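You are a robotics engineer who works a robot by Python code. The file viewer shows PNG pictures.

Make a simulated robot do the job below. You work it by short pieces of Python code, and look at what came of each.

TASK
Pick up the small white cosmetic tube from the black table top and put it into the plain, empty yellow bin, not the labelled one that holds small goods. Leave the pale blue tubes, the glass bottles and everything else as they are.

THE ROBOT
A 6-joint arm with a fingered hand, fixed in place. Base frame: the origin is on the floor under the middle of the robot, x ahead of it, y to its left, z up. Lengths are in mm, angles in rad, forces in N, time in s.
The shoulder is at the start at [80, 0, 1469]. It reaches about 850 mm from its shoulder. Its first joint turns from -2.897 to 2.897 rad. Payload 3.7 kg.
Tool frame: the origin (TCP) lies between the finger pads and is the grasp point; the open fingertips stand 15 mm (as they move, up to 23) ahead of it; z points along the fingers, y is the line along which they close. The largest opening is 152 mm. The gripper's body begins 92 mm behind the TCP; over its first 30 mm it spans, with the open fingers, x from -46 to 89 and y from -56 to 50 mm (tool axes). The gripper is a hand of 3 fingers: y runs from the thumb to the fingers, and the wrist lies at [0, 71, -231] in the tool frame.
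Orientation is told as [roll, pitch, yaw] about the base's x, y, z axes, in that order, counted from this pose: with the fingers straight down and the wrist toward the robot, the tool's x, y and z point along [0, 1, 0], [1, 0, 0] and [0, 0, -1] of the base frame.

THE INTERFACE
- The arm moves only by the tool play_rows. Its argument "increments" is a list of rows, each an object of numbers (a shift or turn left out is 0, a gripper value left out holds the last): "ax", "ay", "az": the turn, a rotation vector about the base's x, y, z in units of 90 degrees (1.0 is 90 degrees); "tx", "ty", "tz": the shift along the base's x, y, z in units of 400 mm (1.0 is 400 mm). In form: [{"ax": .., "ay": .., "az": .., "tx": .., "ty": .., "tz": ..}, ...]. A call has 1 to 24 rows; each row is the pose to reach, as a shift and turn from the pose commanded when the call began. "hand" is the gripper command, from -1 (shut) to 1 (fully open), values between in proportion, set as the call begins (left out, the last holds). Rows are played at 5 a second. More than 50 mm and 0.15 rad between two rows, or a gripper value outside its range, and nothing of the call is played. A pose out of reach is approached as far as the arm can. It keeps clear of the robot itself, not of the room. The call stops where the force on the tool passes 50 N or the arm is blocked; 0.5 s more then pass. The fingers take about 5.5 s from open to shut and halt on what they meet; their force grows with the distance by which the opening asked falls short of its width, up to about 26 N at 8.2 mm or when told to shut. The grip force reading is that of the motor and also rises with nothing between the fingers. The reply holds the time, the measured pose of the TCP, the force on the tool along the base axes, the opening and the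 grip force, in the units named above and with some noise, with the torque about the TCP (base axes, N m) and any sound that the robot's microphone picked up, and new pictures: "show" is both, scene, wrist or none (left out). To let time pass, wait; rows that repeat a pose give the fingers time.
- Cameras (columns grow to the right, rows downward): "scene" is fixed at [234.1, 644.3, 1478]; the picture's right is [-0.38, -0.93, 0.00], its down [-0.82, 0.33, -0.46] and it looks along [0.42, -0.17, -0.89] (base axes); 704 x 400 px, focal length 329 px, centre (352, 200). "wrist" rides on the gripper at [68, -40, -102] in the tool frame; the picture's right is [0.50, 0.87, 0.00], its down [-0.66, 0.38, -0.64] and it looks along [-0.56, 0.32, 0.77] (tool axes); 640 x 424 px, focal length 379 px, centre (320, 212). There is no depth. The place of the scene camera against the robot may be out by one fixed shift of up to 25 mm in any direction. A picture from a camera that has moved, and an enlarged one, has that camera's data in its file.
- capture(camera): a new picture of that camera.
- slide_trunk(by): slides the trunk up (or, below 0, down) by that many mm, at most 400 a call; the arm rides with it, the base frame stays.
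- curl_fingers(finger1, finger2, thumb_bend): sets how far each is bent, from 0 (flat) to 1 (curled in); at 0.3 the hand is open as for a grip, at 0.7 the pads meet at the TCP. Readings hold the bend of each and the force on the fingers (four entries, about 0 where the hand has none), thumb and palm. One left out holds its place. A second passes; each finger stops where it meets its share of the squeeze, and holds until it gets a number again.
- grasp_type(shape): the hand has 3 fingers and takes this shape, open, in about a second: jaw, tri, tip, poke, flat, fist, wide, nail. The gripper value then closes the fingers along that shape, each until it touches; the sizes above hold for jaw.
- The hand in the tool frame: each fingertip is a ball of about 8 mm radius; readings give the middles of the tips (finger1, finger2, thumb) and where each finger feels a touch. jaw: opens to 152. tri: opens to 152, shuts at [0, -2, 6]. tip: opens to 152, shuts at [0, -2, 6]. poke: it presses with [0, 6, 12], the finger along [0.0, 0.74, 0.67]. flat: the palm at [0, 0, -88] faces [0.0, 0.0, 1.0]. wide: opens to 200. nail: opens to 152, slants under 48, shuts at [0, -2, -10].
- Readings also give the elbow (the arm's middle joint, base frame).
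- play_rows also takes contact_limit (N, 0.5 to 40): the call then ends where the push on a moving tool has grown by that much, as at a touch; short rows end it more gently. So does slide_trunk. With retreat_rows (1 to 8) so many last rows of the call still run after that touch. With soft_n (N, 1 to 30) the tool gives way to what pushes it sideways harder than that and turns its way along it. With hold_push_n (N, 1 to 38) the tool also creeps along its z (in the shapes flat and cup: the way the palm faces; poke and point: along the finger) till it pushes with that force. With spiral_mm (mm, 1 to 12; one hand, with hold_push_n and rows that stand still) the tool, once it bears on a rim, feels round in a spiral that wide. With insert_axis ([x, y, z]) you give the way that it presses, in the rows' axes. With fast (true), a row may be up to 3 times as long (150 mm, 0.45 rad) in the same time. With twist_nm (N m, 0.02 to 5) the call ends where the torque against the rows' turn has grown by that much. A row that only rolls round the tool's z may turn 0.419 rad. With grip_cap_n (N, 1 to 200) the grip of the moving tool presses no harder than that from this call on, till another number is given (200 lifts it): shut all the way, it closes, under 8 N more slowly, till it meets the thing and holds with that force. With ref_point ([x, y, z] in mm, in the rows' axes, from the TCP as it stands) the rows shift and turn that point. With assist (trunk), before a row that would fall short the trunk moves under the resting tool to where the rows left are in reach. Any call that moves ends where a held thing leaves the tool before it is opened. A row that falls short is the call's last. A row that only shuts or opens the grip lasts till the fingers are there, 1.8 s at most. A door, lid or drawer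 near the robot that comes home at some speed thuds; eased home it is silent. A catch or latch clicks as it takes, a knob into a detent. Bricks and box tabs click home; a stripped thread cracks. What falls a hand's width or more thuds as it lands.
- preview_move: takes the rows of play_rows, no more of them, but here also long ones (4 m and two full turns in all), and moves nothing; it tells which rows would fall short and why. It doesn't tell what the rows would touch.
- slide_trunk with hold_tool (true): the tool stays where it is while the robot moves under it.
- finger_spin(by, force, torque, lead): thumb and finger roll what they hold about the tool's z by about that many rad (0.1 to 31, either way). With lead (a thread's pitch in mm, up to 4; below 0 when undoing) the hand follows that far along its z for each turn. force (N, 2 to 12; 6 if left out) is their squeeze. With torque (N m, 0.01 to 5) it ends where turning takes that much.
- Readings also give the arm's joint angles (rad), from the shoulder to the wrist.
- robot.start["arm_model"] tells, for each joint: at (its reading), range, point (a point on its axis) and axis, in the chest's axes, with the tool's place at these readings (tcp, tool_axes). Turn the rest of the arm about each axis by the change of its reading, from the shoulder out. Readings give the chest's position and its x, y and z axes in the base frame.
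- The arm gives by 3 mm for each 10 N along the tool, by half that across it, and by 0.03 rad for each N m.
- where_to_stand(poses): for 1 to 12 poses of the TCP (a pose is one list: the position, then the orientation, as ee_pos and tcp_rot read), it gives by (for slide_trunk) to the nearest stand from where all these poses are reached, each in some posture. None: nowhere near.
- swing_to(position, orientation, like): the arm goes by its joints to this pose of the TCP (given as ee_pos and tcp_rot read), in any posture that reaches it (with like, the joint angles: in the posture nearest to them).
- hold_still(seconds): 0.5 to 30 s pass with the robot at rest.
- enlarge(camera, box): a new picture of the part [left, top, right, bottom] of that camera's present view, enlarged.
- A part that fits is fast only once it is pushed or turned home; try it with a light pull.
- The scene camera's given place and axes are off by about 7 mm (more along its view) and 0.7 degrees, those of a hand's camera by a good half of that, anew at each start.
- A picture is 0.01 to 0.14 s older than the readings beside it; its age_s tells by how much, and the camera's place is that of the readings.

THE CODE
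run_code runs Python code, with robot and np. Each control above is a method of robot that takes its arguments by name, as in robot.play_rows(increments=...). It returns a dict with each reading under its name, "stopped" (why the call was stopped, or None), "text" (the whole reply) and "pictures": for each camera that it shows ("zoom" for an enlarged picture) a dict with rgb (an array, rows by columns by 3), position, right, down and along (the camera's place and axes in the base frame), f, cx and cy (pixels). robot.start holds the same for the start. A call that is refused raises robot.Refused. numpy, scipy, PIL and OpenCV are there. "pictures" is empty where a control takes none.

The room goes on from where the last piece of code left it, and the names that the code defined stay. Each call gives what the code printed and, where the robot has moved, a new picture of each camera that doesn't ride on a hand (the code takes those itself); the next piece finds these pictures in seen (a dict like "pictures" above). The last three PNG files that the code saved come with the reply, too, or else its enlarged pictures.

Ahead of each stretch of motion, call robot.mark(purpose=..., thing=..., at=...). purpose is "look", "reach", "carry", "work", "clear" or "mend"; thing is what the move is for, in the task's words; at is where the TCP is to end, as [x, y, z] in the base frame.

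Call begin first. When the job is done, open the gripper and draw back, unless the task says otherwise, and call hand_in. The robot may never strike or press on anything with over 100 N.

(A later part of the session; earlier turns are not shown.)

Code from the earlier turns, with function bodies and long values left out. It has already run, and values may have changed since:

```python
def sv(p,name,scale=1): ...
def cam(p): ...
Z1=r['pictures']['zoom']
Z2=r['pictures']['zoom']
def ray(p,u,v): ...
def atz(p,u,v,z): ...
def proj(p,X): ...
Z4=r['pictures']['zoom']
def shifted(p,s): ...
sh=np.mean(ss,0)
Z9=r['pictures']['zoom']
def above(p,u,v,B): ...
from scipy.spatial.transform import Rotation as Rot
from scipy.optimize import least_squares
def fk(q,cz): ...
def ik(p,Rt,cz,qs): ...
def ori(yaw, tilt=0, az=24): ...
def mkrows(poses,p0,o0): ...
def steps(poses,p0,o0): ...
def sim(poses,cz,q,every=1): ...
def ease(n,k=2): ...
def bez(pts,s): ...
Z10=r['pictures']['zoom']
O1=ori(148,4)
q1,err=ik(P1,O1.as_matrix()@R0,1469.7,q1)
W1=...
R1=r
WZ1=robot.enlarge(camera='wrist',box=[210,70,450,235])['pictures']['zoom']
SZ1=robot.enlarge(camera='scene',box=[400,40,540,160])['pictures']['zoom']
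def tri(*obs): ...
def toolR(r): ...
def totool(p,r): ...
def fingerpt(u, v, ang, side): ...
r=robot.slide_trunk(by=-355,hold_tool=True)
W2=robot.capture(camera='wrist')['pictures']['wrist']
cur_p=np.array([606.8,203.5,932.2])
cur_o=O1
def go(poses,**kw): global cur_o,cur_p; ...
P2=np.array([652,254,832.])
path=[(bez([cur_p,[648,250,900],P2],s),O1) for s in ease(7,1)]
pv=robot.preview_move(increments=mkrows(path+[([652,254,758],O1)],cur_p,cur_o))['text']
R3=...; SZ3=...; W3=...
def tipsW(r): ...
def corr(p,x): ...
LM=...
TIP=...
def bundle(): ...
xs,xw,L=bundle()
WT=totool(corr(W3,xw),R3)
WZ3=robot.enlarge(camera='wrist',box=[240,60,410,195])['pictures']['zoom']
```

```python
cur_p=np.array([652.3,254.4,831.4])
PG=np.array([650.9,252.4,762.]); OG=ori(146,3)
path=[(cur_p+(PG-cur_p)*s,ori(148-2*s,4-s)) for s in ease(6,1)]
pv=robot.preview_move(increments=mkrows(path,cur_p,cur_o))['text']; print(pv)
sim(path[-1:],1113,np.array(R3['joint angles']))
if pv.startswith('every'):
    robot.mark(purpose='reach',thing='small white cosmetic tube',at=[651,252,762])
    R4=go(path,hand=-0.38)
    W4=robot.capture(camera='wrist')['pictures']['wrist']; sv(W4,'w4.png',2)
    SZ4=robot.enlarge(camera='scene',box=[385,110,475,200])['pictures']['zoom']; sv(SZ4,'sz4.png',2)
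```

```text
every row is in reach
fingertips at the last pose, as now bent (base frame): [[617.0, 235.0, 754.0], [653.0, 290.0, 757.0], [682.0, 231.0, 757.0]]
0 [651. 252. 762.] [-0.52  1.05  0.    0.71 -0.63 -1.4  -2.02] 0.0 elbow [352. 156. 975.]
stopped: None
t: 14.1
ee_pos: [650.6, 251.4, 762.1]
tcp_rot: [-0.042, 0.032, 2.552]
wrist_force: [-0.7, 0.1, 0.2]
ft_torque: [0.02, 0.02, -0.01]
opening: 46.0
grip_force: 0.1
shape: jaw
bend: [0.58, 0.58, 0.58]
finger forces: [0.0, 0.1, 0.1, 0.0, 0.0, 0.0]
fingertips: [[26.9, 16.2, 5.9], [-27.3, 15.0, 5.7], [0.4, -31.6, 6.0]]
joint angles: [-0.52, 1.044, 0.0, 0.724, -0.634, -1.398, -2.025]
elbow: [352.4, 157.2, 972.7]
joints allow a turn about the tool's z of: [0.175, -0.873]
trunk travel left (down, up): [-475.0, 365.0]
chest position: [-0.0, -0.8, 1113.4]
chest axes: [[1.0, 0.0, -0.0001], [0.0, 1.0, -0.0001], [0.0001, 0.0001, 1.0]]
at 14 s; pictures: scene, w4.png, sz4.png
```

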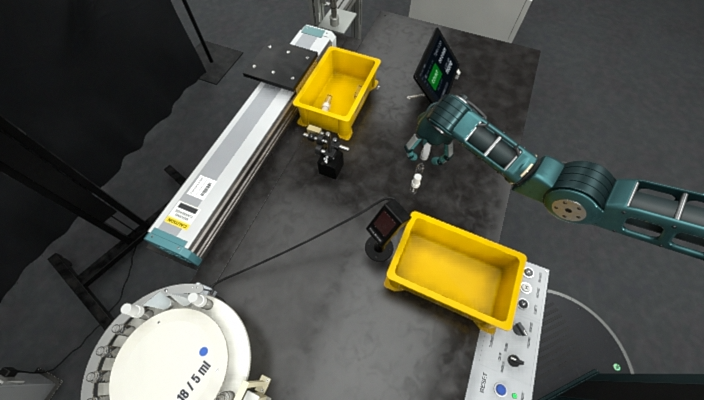

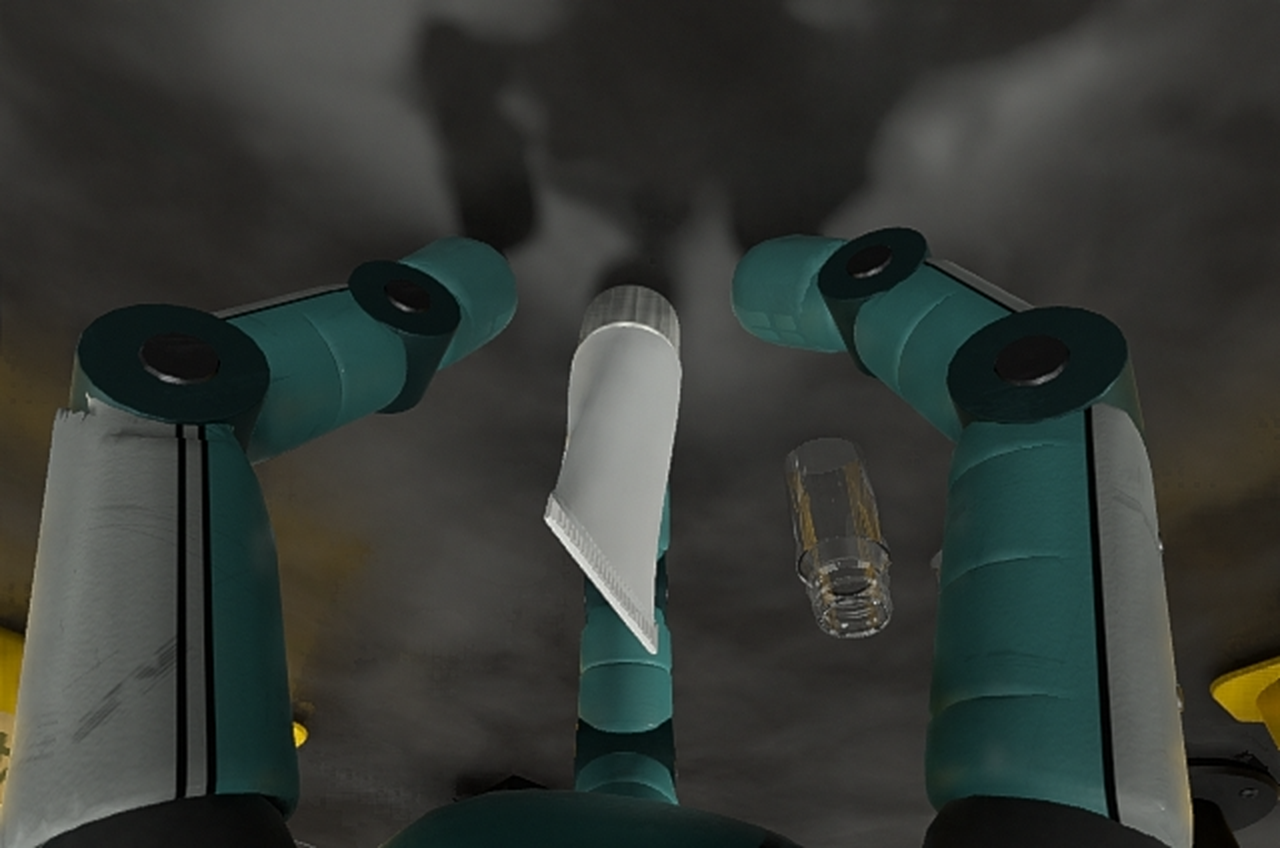

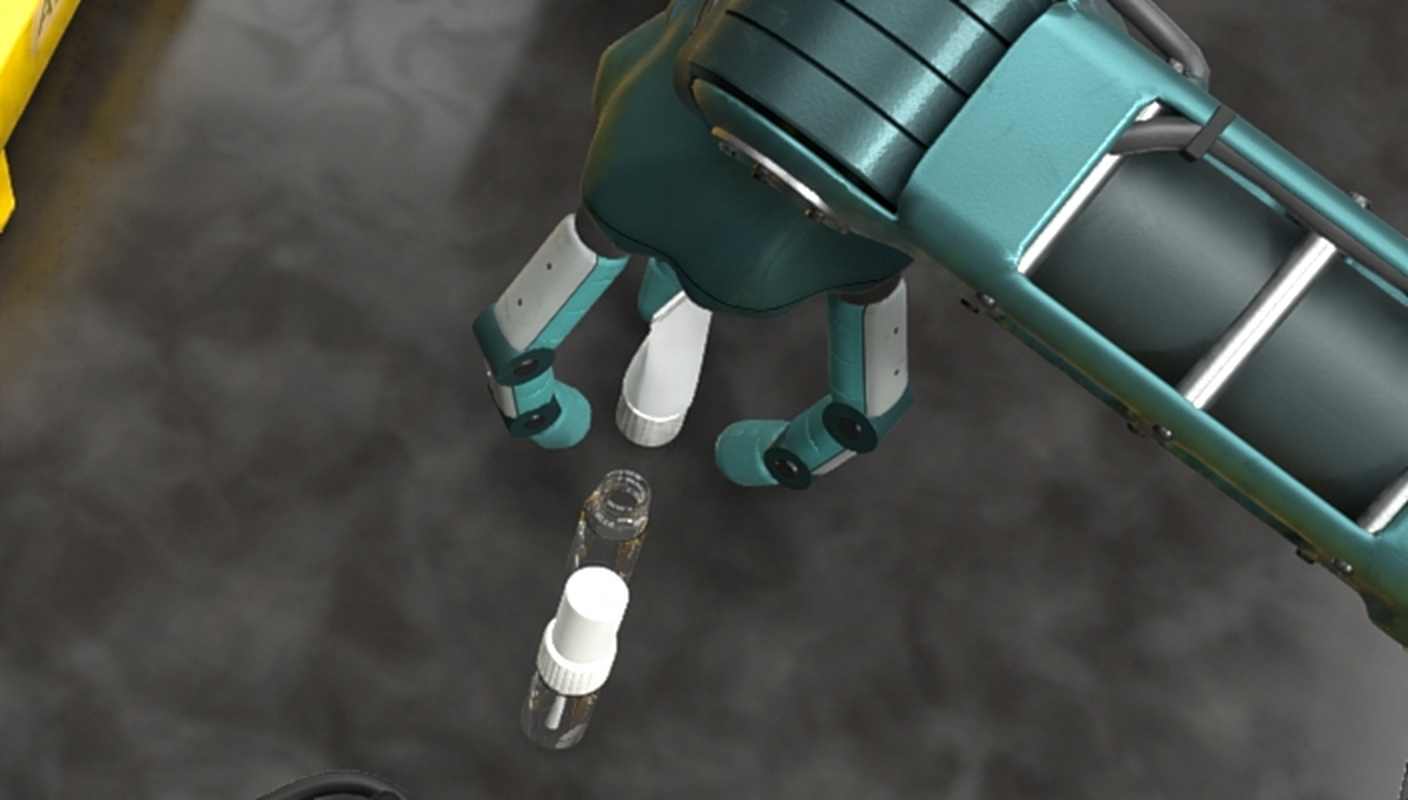

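```python
print(tri((corr(Z9,xs),804,79),(corr(W4,xw),545,517)),tri((corr(Z9,xs),695,174),(corr(W4,xw),654,654)))
R5=go([(cur_p,cur_o)],hand=-1,grip_cap_n=8)
W5=robot.capture(camera='wrist')['pictures']['wrist']; sv(W5,'w5.png',2)
SZ5=robot.enlarge(camera='scene',box=[385,110,475,200])['pictures']['zoom']; sv(SZ5,'sz5.png',2)
```

```text
(array([657.11, 237.05, 802.85]), [0.4, 0.4]) (array([644.56, 269.07, 802.61]), [0.3, 0.3])
stopped: None
t: 15.8
ee_pos: [650.7, 251.6, 762.5]
tcp_rot: [-0.044, 0.033, 2.551]
wrist_force: [0.3, 0.0, 1.5]
mean force: [-0.03, -0.06, 0.27]
ft_torque: [0.01, 0.01, 0.01]
opening: 17.8
grip_force: 7.7
shape: jaw
bend: [0.66, 0.66, 0.65]
finger forces: [7.5, 7.4, 0.1, 0.1, 6.9, 0.0]
fingertips: [[14.0, 7.6, 6.3], [-13.3, 8.0, 6.2], [-0.1, -16.0, 4.9]]
touch: [[9.4, 6.5, 6.5], [-8.4, 6.2, 5.4], [-0.4, -10.0, 4.7]]
joint angles: [-0.52, 1.044, 0.0, 0.728, -0.634, -1.398, -2.025]
elbow: [352.4, 157.2, 972.7]
joints allow a turn about the tool's z of: [0.175, -0.873]
trunk travel left (down, up): [-475.0, 365.0]
chest position: [-0.0, -0.7, 1113.4]
chest axes: [[1.0, 0.0, -0.0001], [0.0, 1.0, -0.0001], [0.0001, 0.0001, 1.0]]
at 16 s; pictures: scene, w5.png, sz5.png
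```

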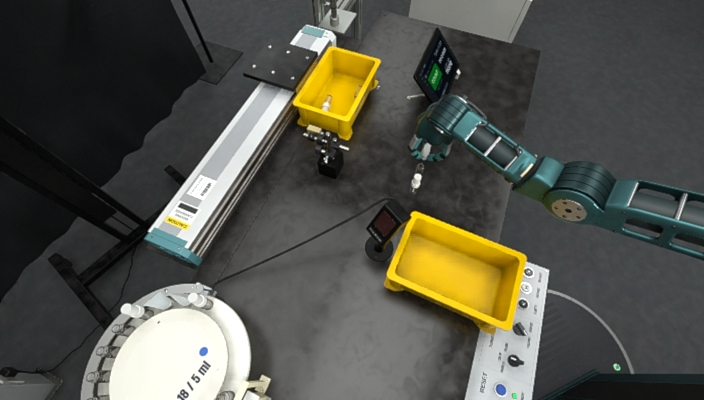

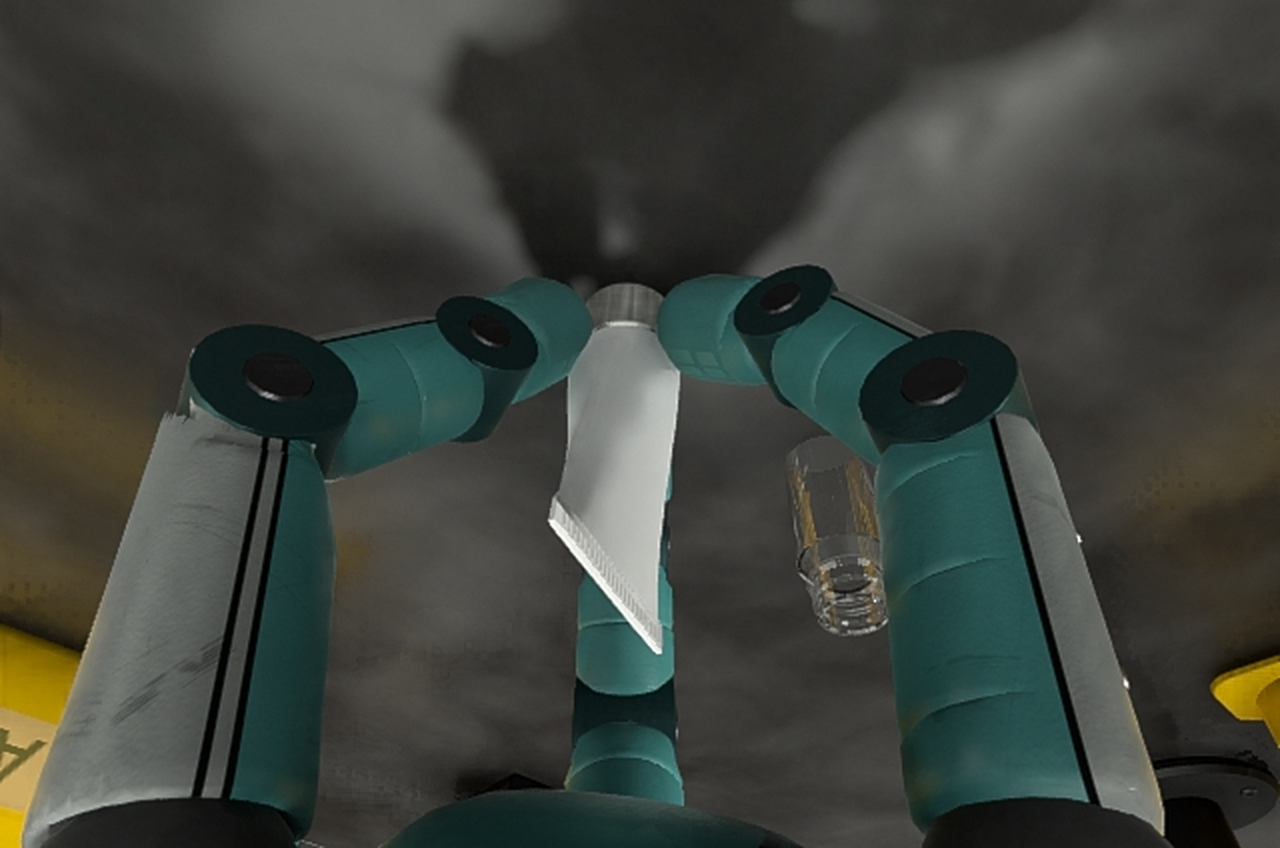

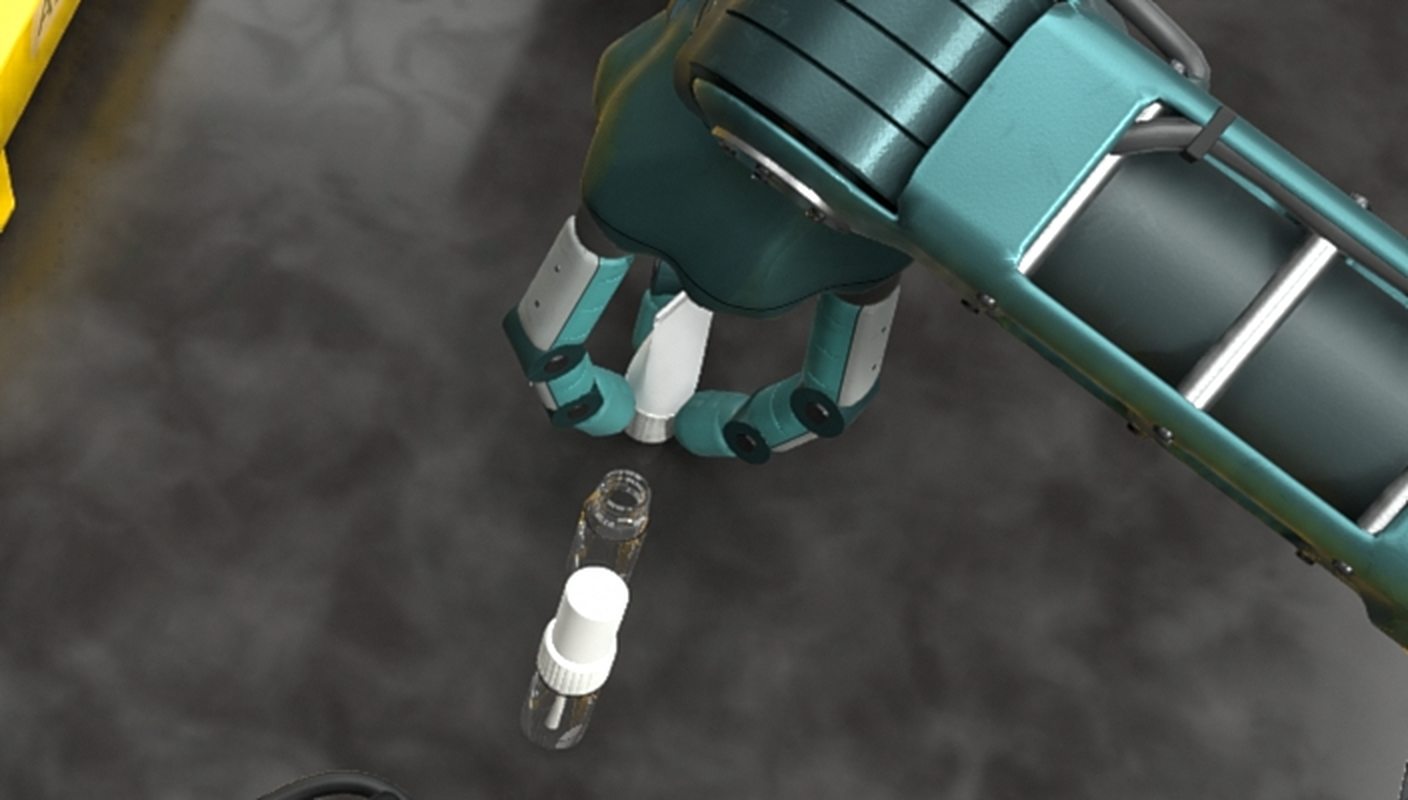

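```python
Zc=corr(Z2,xs)
c=[atz(Zc,u/2,v/2,816) for u,v in ((381,453),(974,709),(1052,361),(499,146))]
print(c,np.linalg.norm(c[0]-c[1]),np.linalg.norm(c[2]-c[1]),np.mean(c,0),np.degrees(np.arctan2(*(c[0]-c[1])[[1,0]])))
BC=np.mean(c,0); el=(c[0]-c[1]+c[3]-c[2]); el/=np.linalg.norm(el); es=np.array([-el[1],el[0],0])
for u,v in ((478,232),(955,425)):
    X=atz(Zc,u/2,v/2,740); print('floor',X,(X-BC)@el,(X-BC)@es)
PB=BC+es*12; print(PB)
OB=Rot.from_euler('z',-12,degrees=True)*OG
for cz in (1253,1283):
    sim([([PB[0],PB[1],870],OB),([PB[0],PB[1],766],OB)],cz,[-1.1,.5,0,1.7,-.8,-1.9,-1.6])
robot.mark(purpose='carry',thing='small white cosmetic tube',at=[float(PB[0]),float(PB[1]),766])
R6=robot.slide_trunk(by=160); print(R6['stopped'],R6['text'])
W6=robot.capture(camera='wrist')['pictures']['wrist']; sv(W6,'w6.png',2)
```

```text
[array([372.37, 485.85, 816.  ]), array([207.99, 329.22, 816.  ]), array([305.16, 226.5 , 816.  ]), array([470.12, 384.35, 816.  ])] 227.05532108417077 141.39595516183994 [338.91 356.48 816.  ] 43.61606879443941
floor [461.32 384.98 740.  ] 108.21308311841352 -63.92986037403416
floor [304.14 236.05 740.  ] -108.31343101729757 -63.092919813437966
[330.62 365.16 816.  ]
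0 [331. 365. 870.] [-1.11  0.56  0.    1.47 -0.83 -2.01 -1.65] 50.9 elbow [173. 189. 982.]
1 [331. 365. 766.] [-1.14  0.49  0.    1.31 -0.75 -1.96 -1.42] 0.0 elbow [160. 175. 969.]
0 [331. 365. 870.] [-1.12  0.54  0.    1.44 -0.8  -2.01 -1.58] 33.2 elbow [ 169.  184. 1008.]
1 [331. 365. 766.] [-1.14  0.49  0.    1.2  -0.72 -1.87 -1.34] 0.0 elbow [160. 174. 998.]
None t: 18.2
ee_pos: [649.1, 251.5, 920.7]
tcp_rot: [-0.043, 0.025, 2.55]
wrist_force: [0.4, -0.5, 1.1]
ft_torque: [0.0, 0.0, -0.03]
opening: 17.9
grip_force: 8.0
shape: jaw
bend: [0.66, 0.66, 0.65]
finger forces: [7.9, 7.8, 0.0, 0.0, 6.9, 0.1]
fingertips: [[14.0, 7.6, 6.3], [-13.3, 8.0, 6.2], [-0.1, -16.0, 4.9]]
touch: [[9.0, 6.6, 5.3], [-9.4, 6.2, 5.9], [-0.5, -9.5, 5.1]]
joint angles: [-0.518, 1.049, 0.0, 0.71, -0.627, -1.395, -2.021]
elbow: [353.5, 153.5, 1136.4]
trunk travel left (down, up): [-635.0, 205.0]
chest position: [0.2, -0.8, 1274.1]
chest axes: [[1.0, 0.0, -0.0002], [0.0, 1.0, -0.0001], [0.0002, 0.0001, 1.0]]
at 18 s; pictures: scene, w6.png
```

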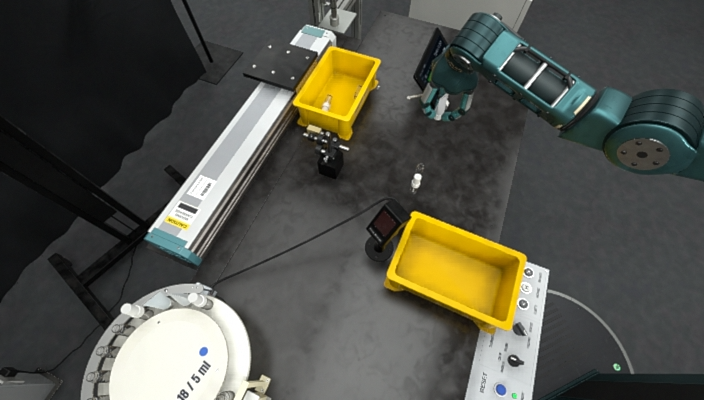

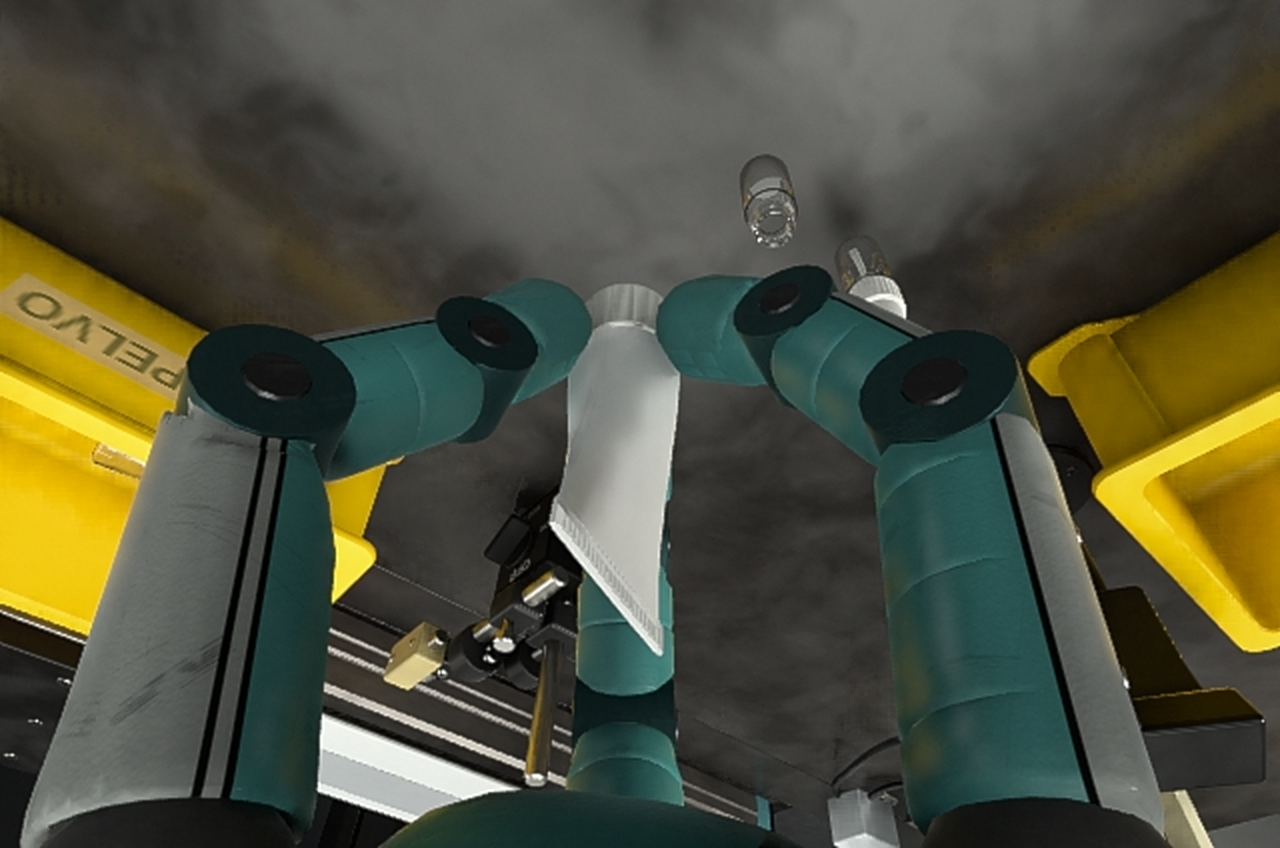

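```python
print('reader corner',tri((corr(Z10,xs),946,272),(corr(W6,xw),1266,718)),tri((corr(Z10,xs),850,332),(corr(W6,xw),1262,782)))
print('inner rim corner',tri((Zc,503,152),(corr(W6,xw),1143,490)))
PB=BC-es*11-el*5; OB=Rot.from_euler('z',47.5,degrees=True)*OG
cur_p=np.array([650.0,251.5,921.5]); cur_o=OG
PA=np.array([PB[0],PB[1],866.]); print(PA)
path=[(bez([cur_p,[520,265,921],[365,325,915],PA],s),Rot.from_euler('z',47.5*s,degrees=True)*OG) for s in ease(14)]
print(steps(path,cur_p,cur_o))
sim(path+[([PB[0],PB[1],764],OB)],1274,np.array(R6['joint angles']))
pv=robot.preview_move(increments=mkrows(path+[([PB[0],PB[1],760],OB)],cur_p,cur_o))['text']; print(pv)
```

```text
reader corner (array([448.02, 420.97, 892.4 ]), [0.3, 0.3]) (array([441.31, 447.6 , 901.68]), [0.6, 0.6])
inner rim corner (array([466.81, 385.99, 819.33]), [1.1, 1.1])
[342.89 345.07 866.  ]
(np.float64(34.16862535327868), 0.06908594955810901)
0 [639. 253. 921.] [-0.53  0.99  0.    0.85 -0.62 -1.45 -2.07] 0.0 elbow [ 343.  154. 1115.]
1 [617. 256. 921.] [-0.55  0.9   0.    1.04 -0.6  -1.51 -2.15] 0.0 elbow [ 326.  151. 1089.]
2 [584. 262. 921.] [-0.59  0.79  0.    1.25 -0.59 -1.59 -2.24] 0.0 elbow [ 303.  149. 1060.]
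3 [550. 269. 920.] [-0.63  0.71  0.    1.42 -0.58 -1.65 -2.3 ] 0.0 elbow [ 281.  147. 1038.]
4 [518. 277. 918.] [-0.68  0.64  0.    1.56 -0.57 -1.69 -2.35] 0.0 elbow [ 260.  146. 1021.]
5 [486. 286. 915.] [-0.73  0.58  0.    1.67 -0.57 -1.73 -2.39] 0.0 elbow [ 240.  144. 1007.]
6 [456. 296. 912.] [-0.79  0.52  0.    1.76 -0.57 -1.75 -2.42] 0.0 elbow [222. 143. 996.]
7 [428. 305. 908.] [-0.84  0.48  0.    1.82 -0.56 -1.76 -2.44] 0.0 elbow [205. 141. 987.]
8 [403. 315. 902.] [-0.9   0.44  0.    1.87 -0.55 -1.76 -2.45] 0.0 elbow [190. 138. 980.]
9 [382. 324. 895.] [-0.94  0.4   0.    1.9  -0.54 -1.75 -2.46] 0.0 elbow [178. 135. 974.]
10 [364. 332. 887.] [-0.99  0.37  0.    1.92 -0.52 -1.73 -2.47] 0.0 elbow [167. 131. 969.]
11 [351. 339. 877.] [-1.01  0.35  0.    1.92 -0.5  -1.69 -2.49] 0.0 elbow [159. 127. 965.]
12 [345. 343. 870.] [-1.03  0.33  0.    1.91 -0.48 -1.66 -2.5 ] 0.0 elbow [154. 123. 963.]
13 [343. 345. 866.] [-1.03  0.32  0.    1.91 -0.47 -1.64 -2.51] 0.0 elbow [153. 121. 961.]
14 [343. 345. 764.] [-1.03  0.22  0.    1.65 -0.48 -1.32 -2.34] 0.0 elbow [136.  94. 949.]
every row is in reach
fingertips at the last pose, as now bent (base frame): [[339.0, 330.0, 754.0], [332.0, 357.0, 755.0], [359.0, 349.0, 756.0]]
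at 18 s; pictures: scene
```

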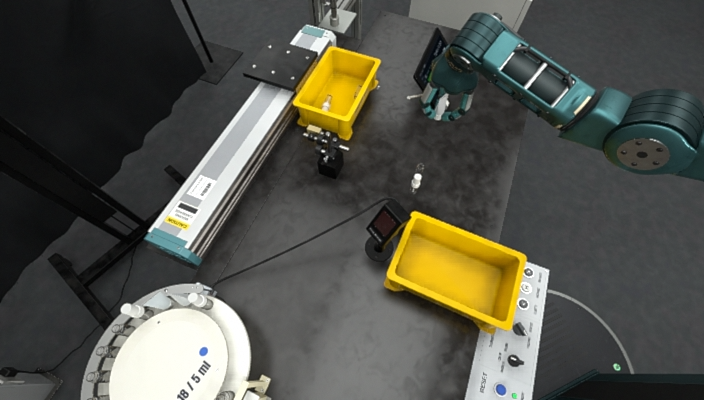

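```python
PA=np.array([PB[0],PB[1],850.])
path=[(bez([cur_p,[520,262,921],[355,332,925],PA],s),Rot.from_euler('z',47.5*s,degrees=True)*OG) for s in ease(14)]
robot.mark(purpose='carry',thing='small white cosmetic tube',at=[float(PB[0]),float(PB[1]),766])
R7=go(path)
W7=robot.capture(camera='wrist')['pictures']['wrist']; sv(W7,'w7.png',2)
SZ7=robot.enlarge(camera='scene',box=[350,190,560,340])['pictures']['zoom']; sv(SZ7,'sz7.png',2)
```

```text
stopped: None
t: 21.3
ee_pos: [343.4, 345.1, 848.8]
tcp_rot: [-0.043, 0.031, -2.904]
wrist_force: [-0.9, -0.5, -0.4]
ft_torque: [0.04, 0.02, 0.0]
opening: 17.8
grip_force: 7.9
shape: jaw
bend: [0.66, 0.66, 0.65]
finger forces: [7.7, 7.6, 0.0, 0.1, 6.7, 0.0]
fingertips: [[14.0, 7.6, 6.3], [-13.3, 8.0, 6.2], [-0.1, -16.0, 4.9]]
touch: [[8.5, 5.4, 5.6], [-9.6, 6.4, 6.1], [0.3, -10.6, 4.7]]
joint angles: [-1.031, 0.298, 0.0, 1.876, -0.469, -1.592, -2.485]
elbow: [149.9, 114.2, 959.2]
joints allow a turn about the tool's z of: [0.873, -0.524]
trunk travel left (down, up): [-635.0, 205.0]
chest position: [-0.0, -0.9, 1274.0]
chest axes: [[1.0, 0.0, 0.0], [0.0, 1.0, 0.0], [0.0, 0.0, 1.0]]
at 21 s; pictures: scene, w7.png, sz7.png
```

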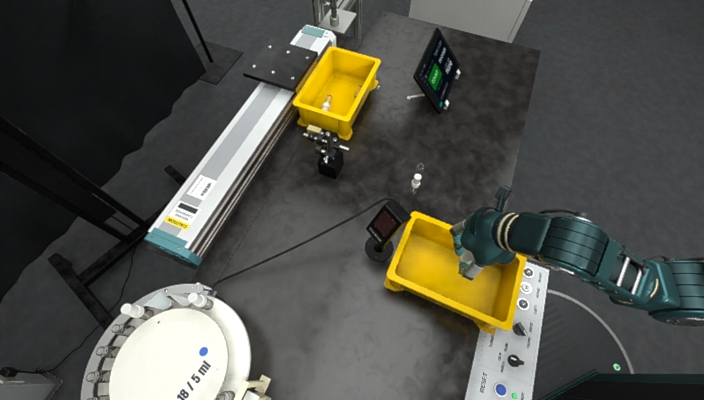

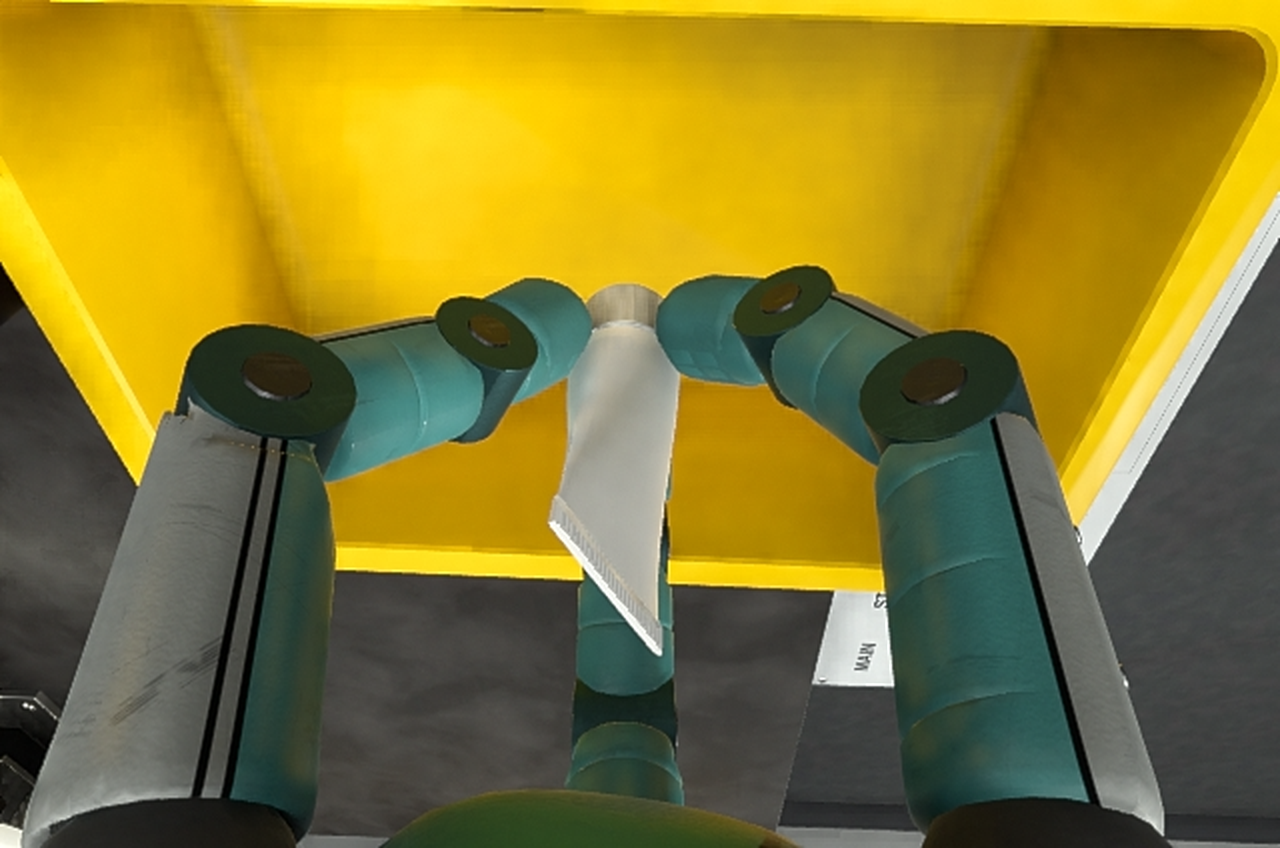

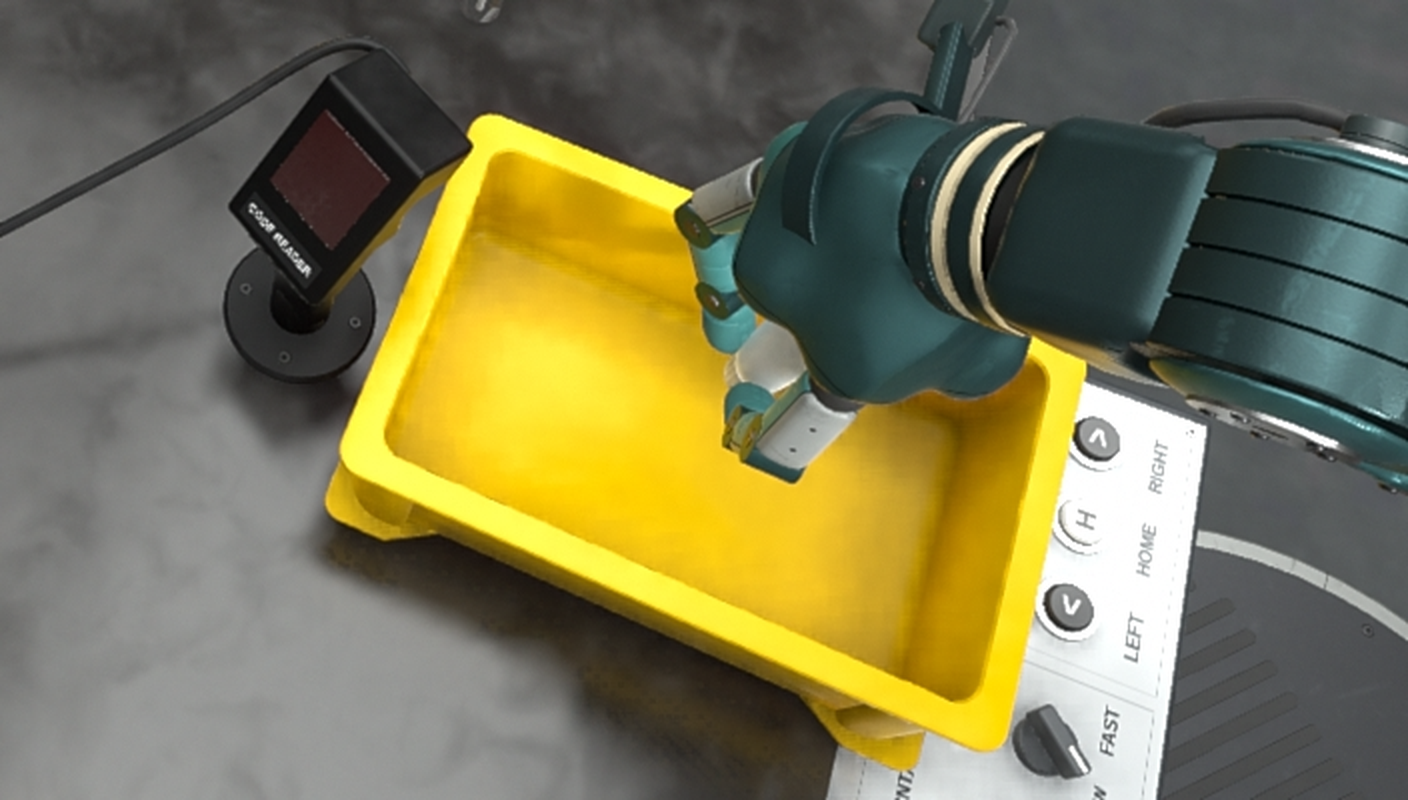

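```python
Wc=corr(W7,xw); tp=np.array(R7['ee_pos'])
near=(atz(Wc,640/2,12/2,816)-tp)@es; far=(atz(Wc,450/2,547/2,816)-tp)@es
print(near,far,tri((Wc,1262,38),(Zc,1043,366)))
if near<-52 and far>74:
    cur_p=np.array([343.1,345.1,849.2])
    xy=[343.1,345.1]
    r=go([(xy+[z],OB) for z in (836,816,797,784)])
    if r['stopped'] is None:
        R8=go([(xy+[z],OB) for z in (779,775,772,770,768,766,764,762,760,758)],contact_limit=2.0)
    W8=robot.capture(camera='wrist')['pictures']['wrist']; sv(W8,'w8.png',2)
    SZ8=robot.enlarge(camera='scene',box=[350,190,560,340])['pictures']['zoom']; sv(SZ8,'sz8.png',2)
```

```text
-55.69810272255047 85.40105835996282 (array([305.28, 233.92, 817.22]), [2.0, 2.0])
stopped: None
t: 22.5
ee_pos: [342.3, 344.9, 784.9]
tcp_rot: [-0.043, 0.029, -2.906]
wrist_force: [1.1, 0.0, -0.6]
ft_torque: [0.01, 0.01, -0.02]
opening: 17.8
grip_force: 7.9
shape: jaw
bend: [0.66, 0.66, 0.65]
finger forces: [7.7, 7.7, 0.0, 0.1, 6.6, 0.0]
fingertips: [[14.0, 7.6, 6.3], [-13.3, 8.0, 6.2], [-0.1, -16.0, 4.9]]
touch: [[8.7, 5.7, 6.4], [-9.2, 6.0, 5.8], [-0.1, -10.0, 5.0]]
joint angles: [-1.031, 0.236, 0.0, 1.71, -0.478, -1.388, -2.379]
elbow: [135.5, 95.4, 950.9]
joints allow a turn about the tool's z of: [1.047, -0.524]
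trunk travel left (down, up): [-635.0, 205.0]
chest position: [0.1, -0.6, 1274.0]
chest axes: [[1.0, 0.0, -0.0001], [0.0, 1.0, -0.0002], [0.0001, 0.0002, 1.0]]
stopped: stopped in row 10: the force on the tool changed by as much as was asked; the commanded pose now lies on the row's line, as far along as the tool got
t: 24.9
ee_pos: [342.1, 346.2, 765.0]
tcp_rot: [-0.042, 0.031, -2.906]
wrist_force: [-0.5, 0.9, 0.8]
ft_torque: [0.01, 0.0, 0.01]
opening: 18.3
grip_force: 8.2
shape: jaw
bend: [0.66, 0.66, 0.65]
finger forces: [8.1, 8.1, 0.0, 0.0, 6.9, 0.0]
fingertips: [[14.0, 7.6, 6.3], [-13.3, 8.0, 6.2], [-0.1, -16.0, 4.9]]
touch: [[8.9, 5.0, 5.0], [-9.8, 4.8, 4.9], [-0.6, -10.4, 5.4]]
joint angles: [-1.031, 0.222, 0.0, 1.648, -0.487, -1.321, -2.342]
elbow: [135.8, 96.2, 949.5]
joints allow a turn about the tool's z of: [1.222, -0.524]
trunk travel left (down, up): [-635.0, 205.0]
chest position: [-0.1, -0.9, 1273.9]
chest axes: [[1.0, 0.0, 0.0001], [0.0, 1.0, 0.0], [-0.0001, 0.0, 1.0]]
stopped in row 10: the force on the tool changed by as much as was asked; the commanded pose now lies on the row's line, as far along as the tool got
at 25 s; pictures: scene, w8.png, sz8.png
```

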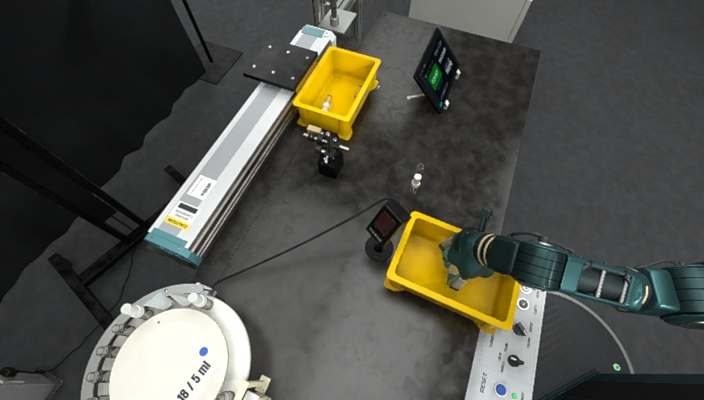

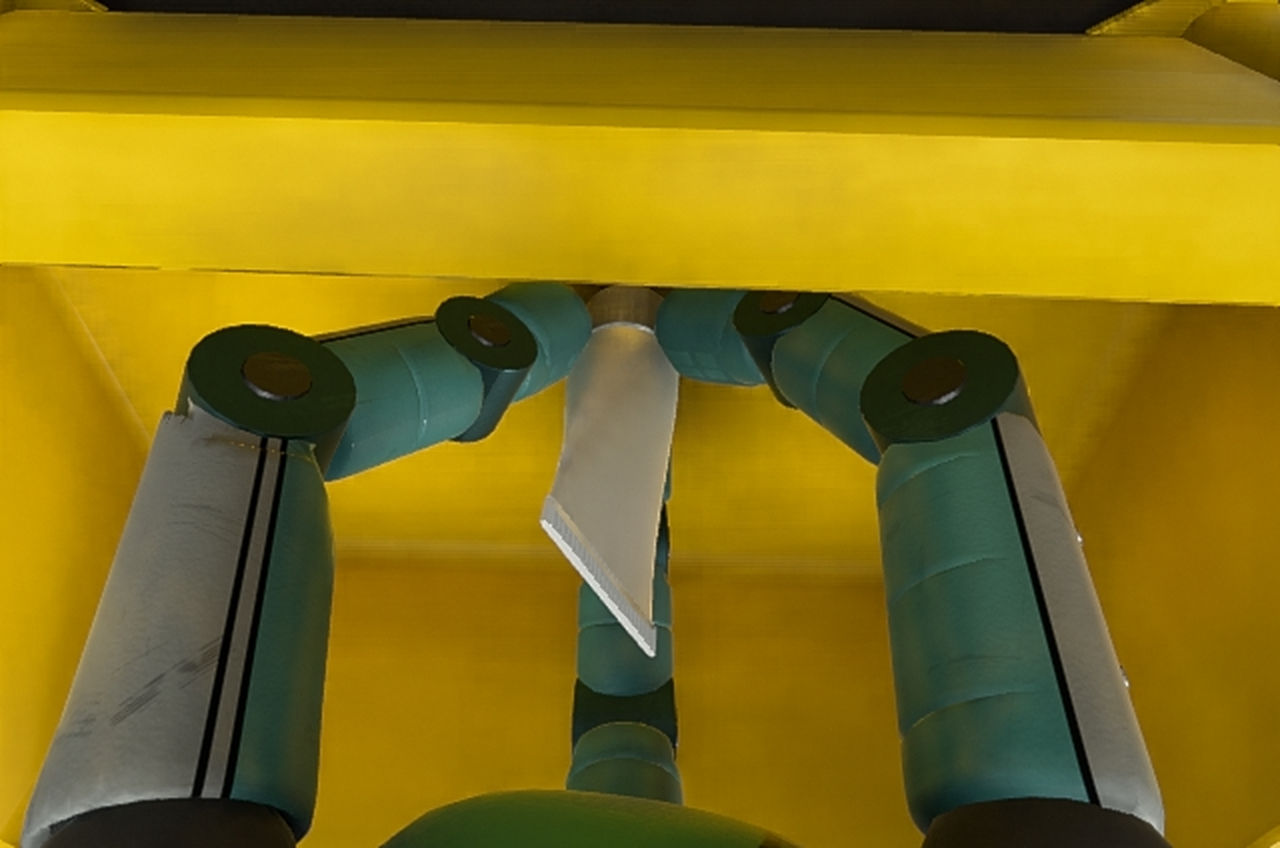

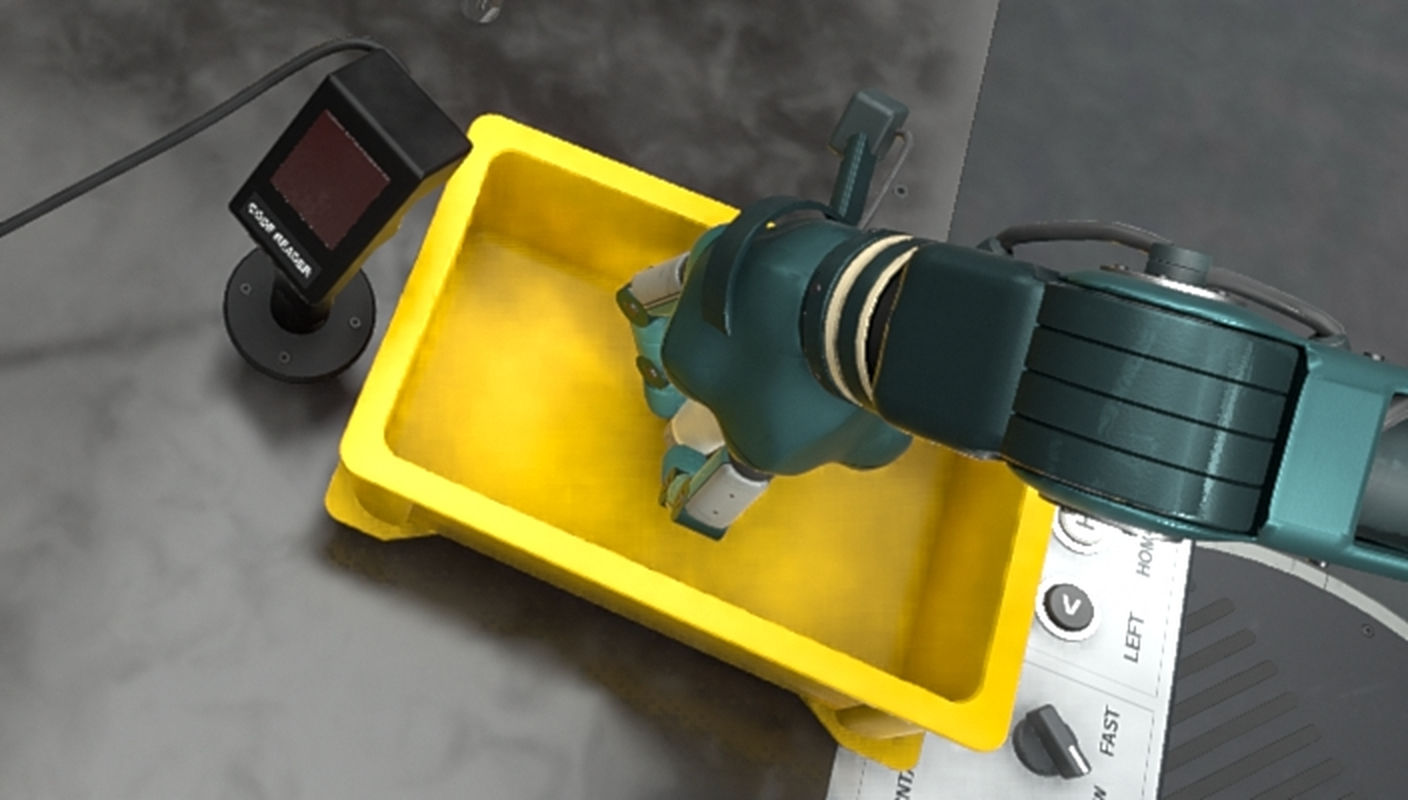

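```python
robot.mark(purpose='clear',thing='small white cosmetic tube',at=[345,300,930])
R9=go([(cur_p,cur_o)],hand=-0.3)
W9=robot.capture(camera='wrist')['pictures']['wrist']; sv(W9,'w9.png',2)
up=[(cur_p+np.array(d),cur_o) for d in ([0,0,10],[0,0,32],[0,0,60],[0,-2,90],[1,-12,120],[2,-30,148],[3,-46,165])]
print(robot.preview_move(increments=mkrows(up,cur_p,cur_o))['text'])
```

```text
stopped: None
t: 26.3
ee_pos: [342.0, 346.2, 764.9]
tcp_rot: [-0.042, 0.031, -2.906]
wrist_force: [-0.8, -0.2, 0.1]
mean force: [-0.02, 0.04, 0.46]
ft_torque: [-0.02, 0.01, 0.04]
opening: 53.5
grip_force: 0.0
shape: jaw
bend: [0.56, 0.56, 0.56]
finger forces: [0.0, 0.0, 0.0, 0.2, 0.0, 0.0]
fingertips: [[30.1, 17.0, 5.9], [-29.9, 16.8, 5.7], [-0.1, -34.8, 6.1]]
joint angles: [-1.033, 0.222, 0.0, 1.648, -0.487, -1.319, -2.342]
elbow: [135.8, 96.2, 949.5]
joints allow a turn about the tool's z of: [1.222, -0.524]
trunk travel left (down, up): [-635.0, 205.0]
chest position: [-0.0, -0.7, 1274.0]
chest axes: [[1.0, 0.0, 0.0], [0.0, 1.0, -0.0001], [0.0, 0.0001, 1.0]]
every row is in reach
fingertips at the last pose, as now bent (base frame): [[337.0, 267.0, 922.0], [323.0, 325.0, 924.0], [380.0, 308.0, 924.0]]
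at 26 s; pictures: scene, w9.png
```

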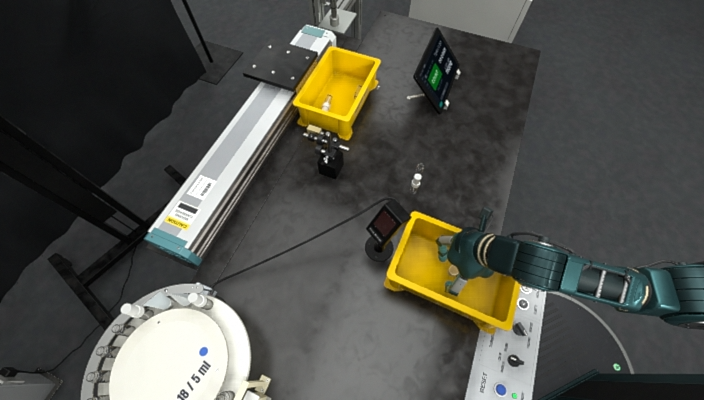

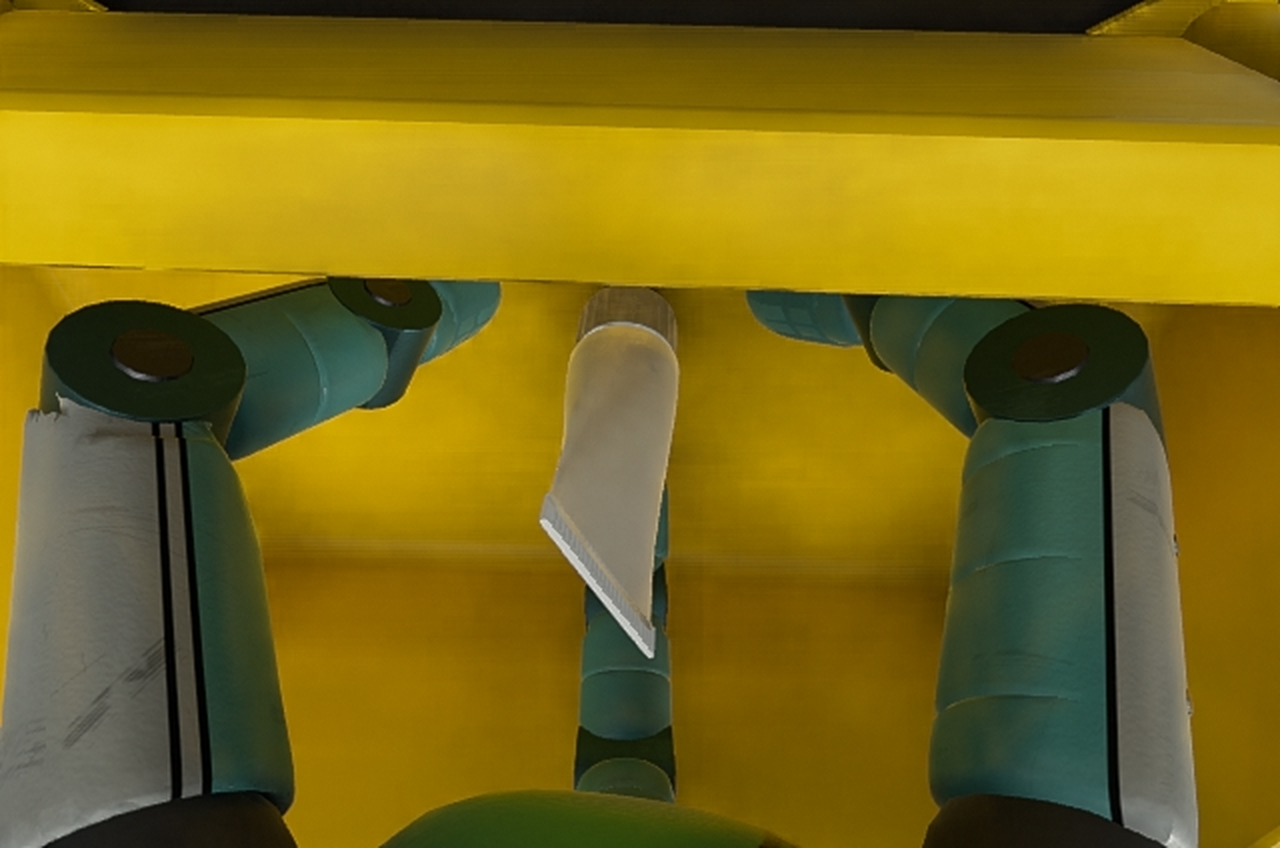

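```python
R10=go(up)
W10=robot.capture(camera='wrist')['pictures']['wrist']; sv(W10,'w10.png',2)
SZ10=robot.enlarge(camera='scene',box=[350,190,560,340])['pictures']['zoom']; sv(SZ10,'sz10.png',2)
SZ11=robot.enlarge(camera='scene',box=[405,132,445,196])['pictures']['zoom']; sv(SZ11,'sz11.png',2)
```

```text
stopped: None
t: 28.1
ee_pos: [345.7, 298.5, 929.6]
tcp_rot: [-0.046, 0.034, -2.906]
wrist_force: [0.2, -0.4, 0.7]
ft_torque: [-0.01, 0.03, -0.02]
opening: 53.9
grip_force: 0.0
shape: jaw
bend: [0.56, 0.56, 0.56]
finger forces: [0.0, 0.0, 0.0, 0.1, 0.0, 0.0]
fingertips: [[30.1, 17.0, 5.9], [-29.9, 16.8, 5.7], [-0.1, -34.8, 6.1]]
joint angles: [-0.951, 0.351, 0.0, 2.164, -0.445, -1.868, -2.684]
elbow: [169.9, 124.9, 966.1]
joints allow a turn about the tool's z of: [0.349, -0.349]
trunk travel left (down, up): [-635.0, 205.0]
chest position: [-0.0, -1.0, 1274.0]
chest axes: [[1.0, 0.0, 0.0], [0.0, 1.0, 0.0001], [0.0, -0.0001, 1.0]]
at 28 s; pictures: scene, w10.png, sz10.png, sz11.png
```

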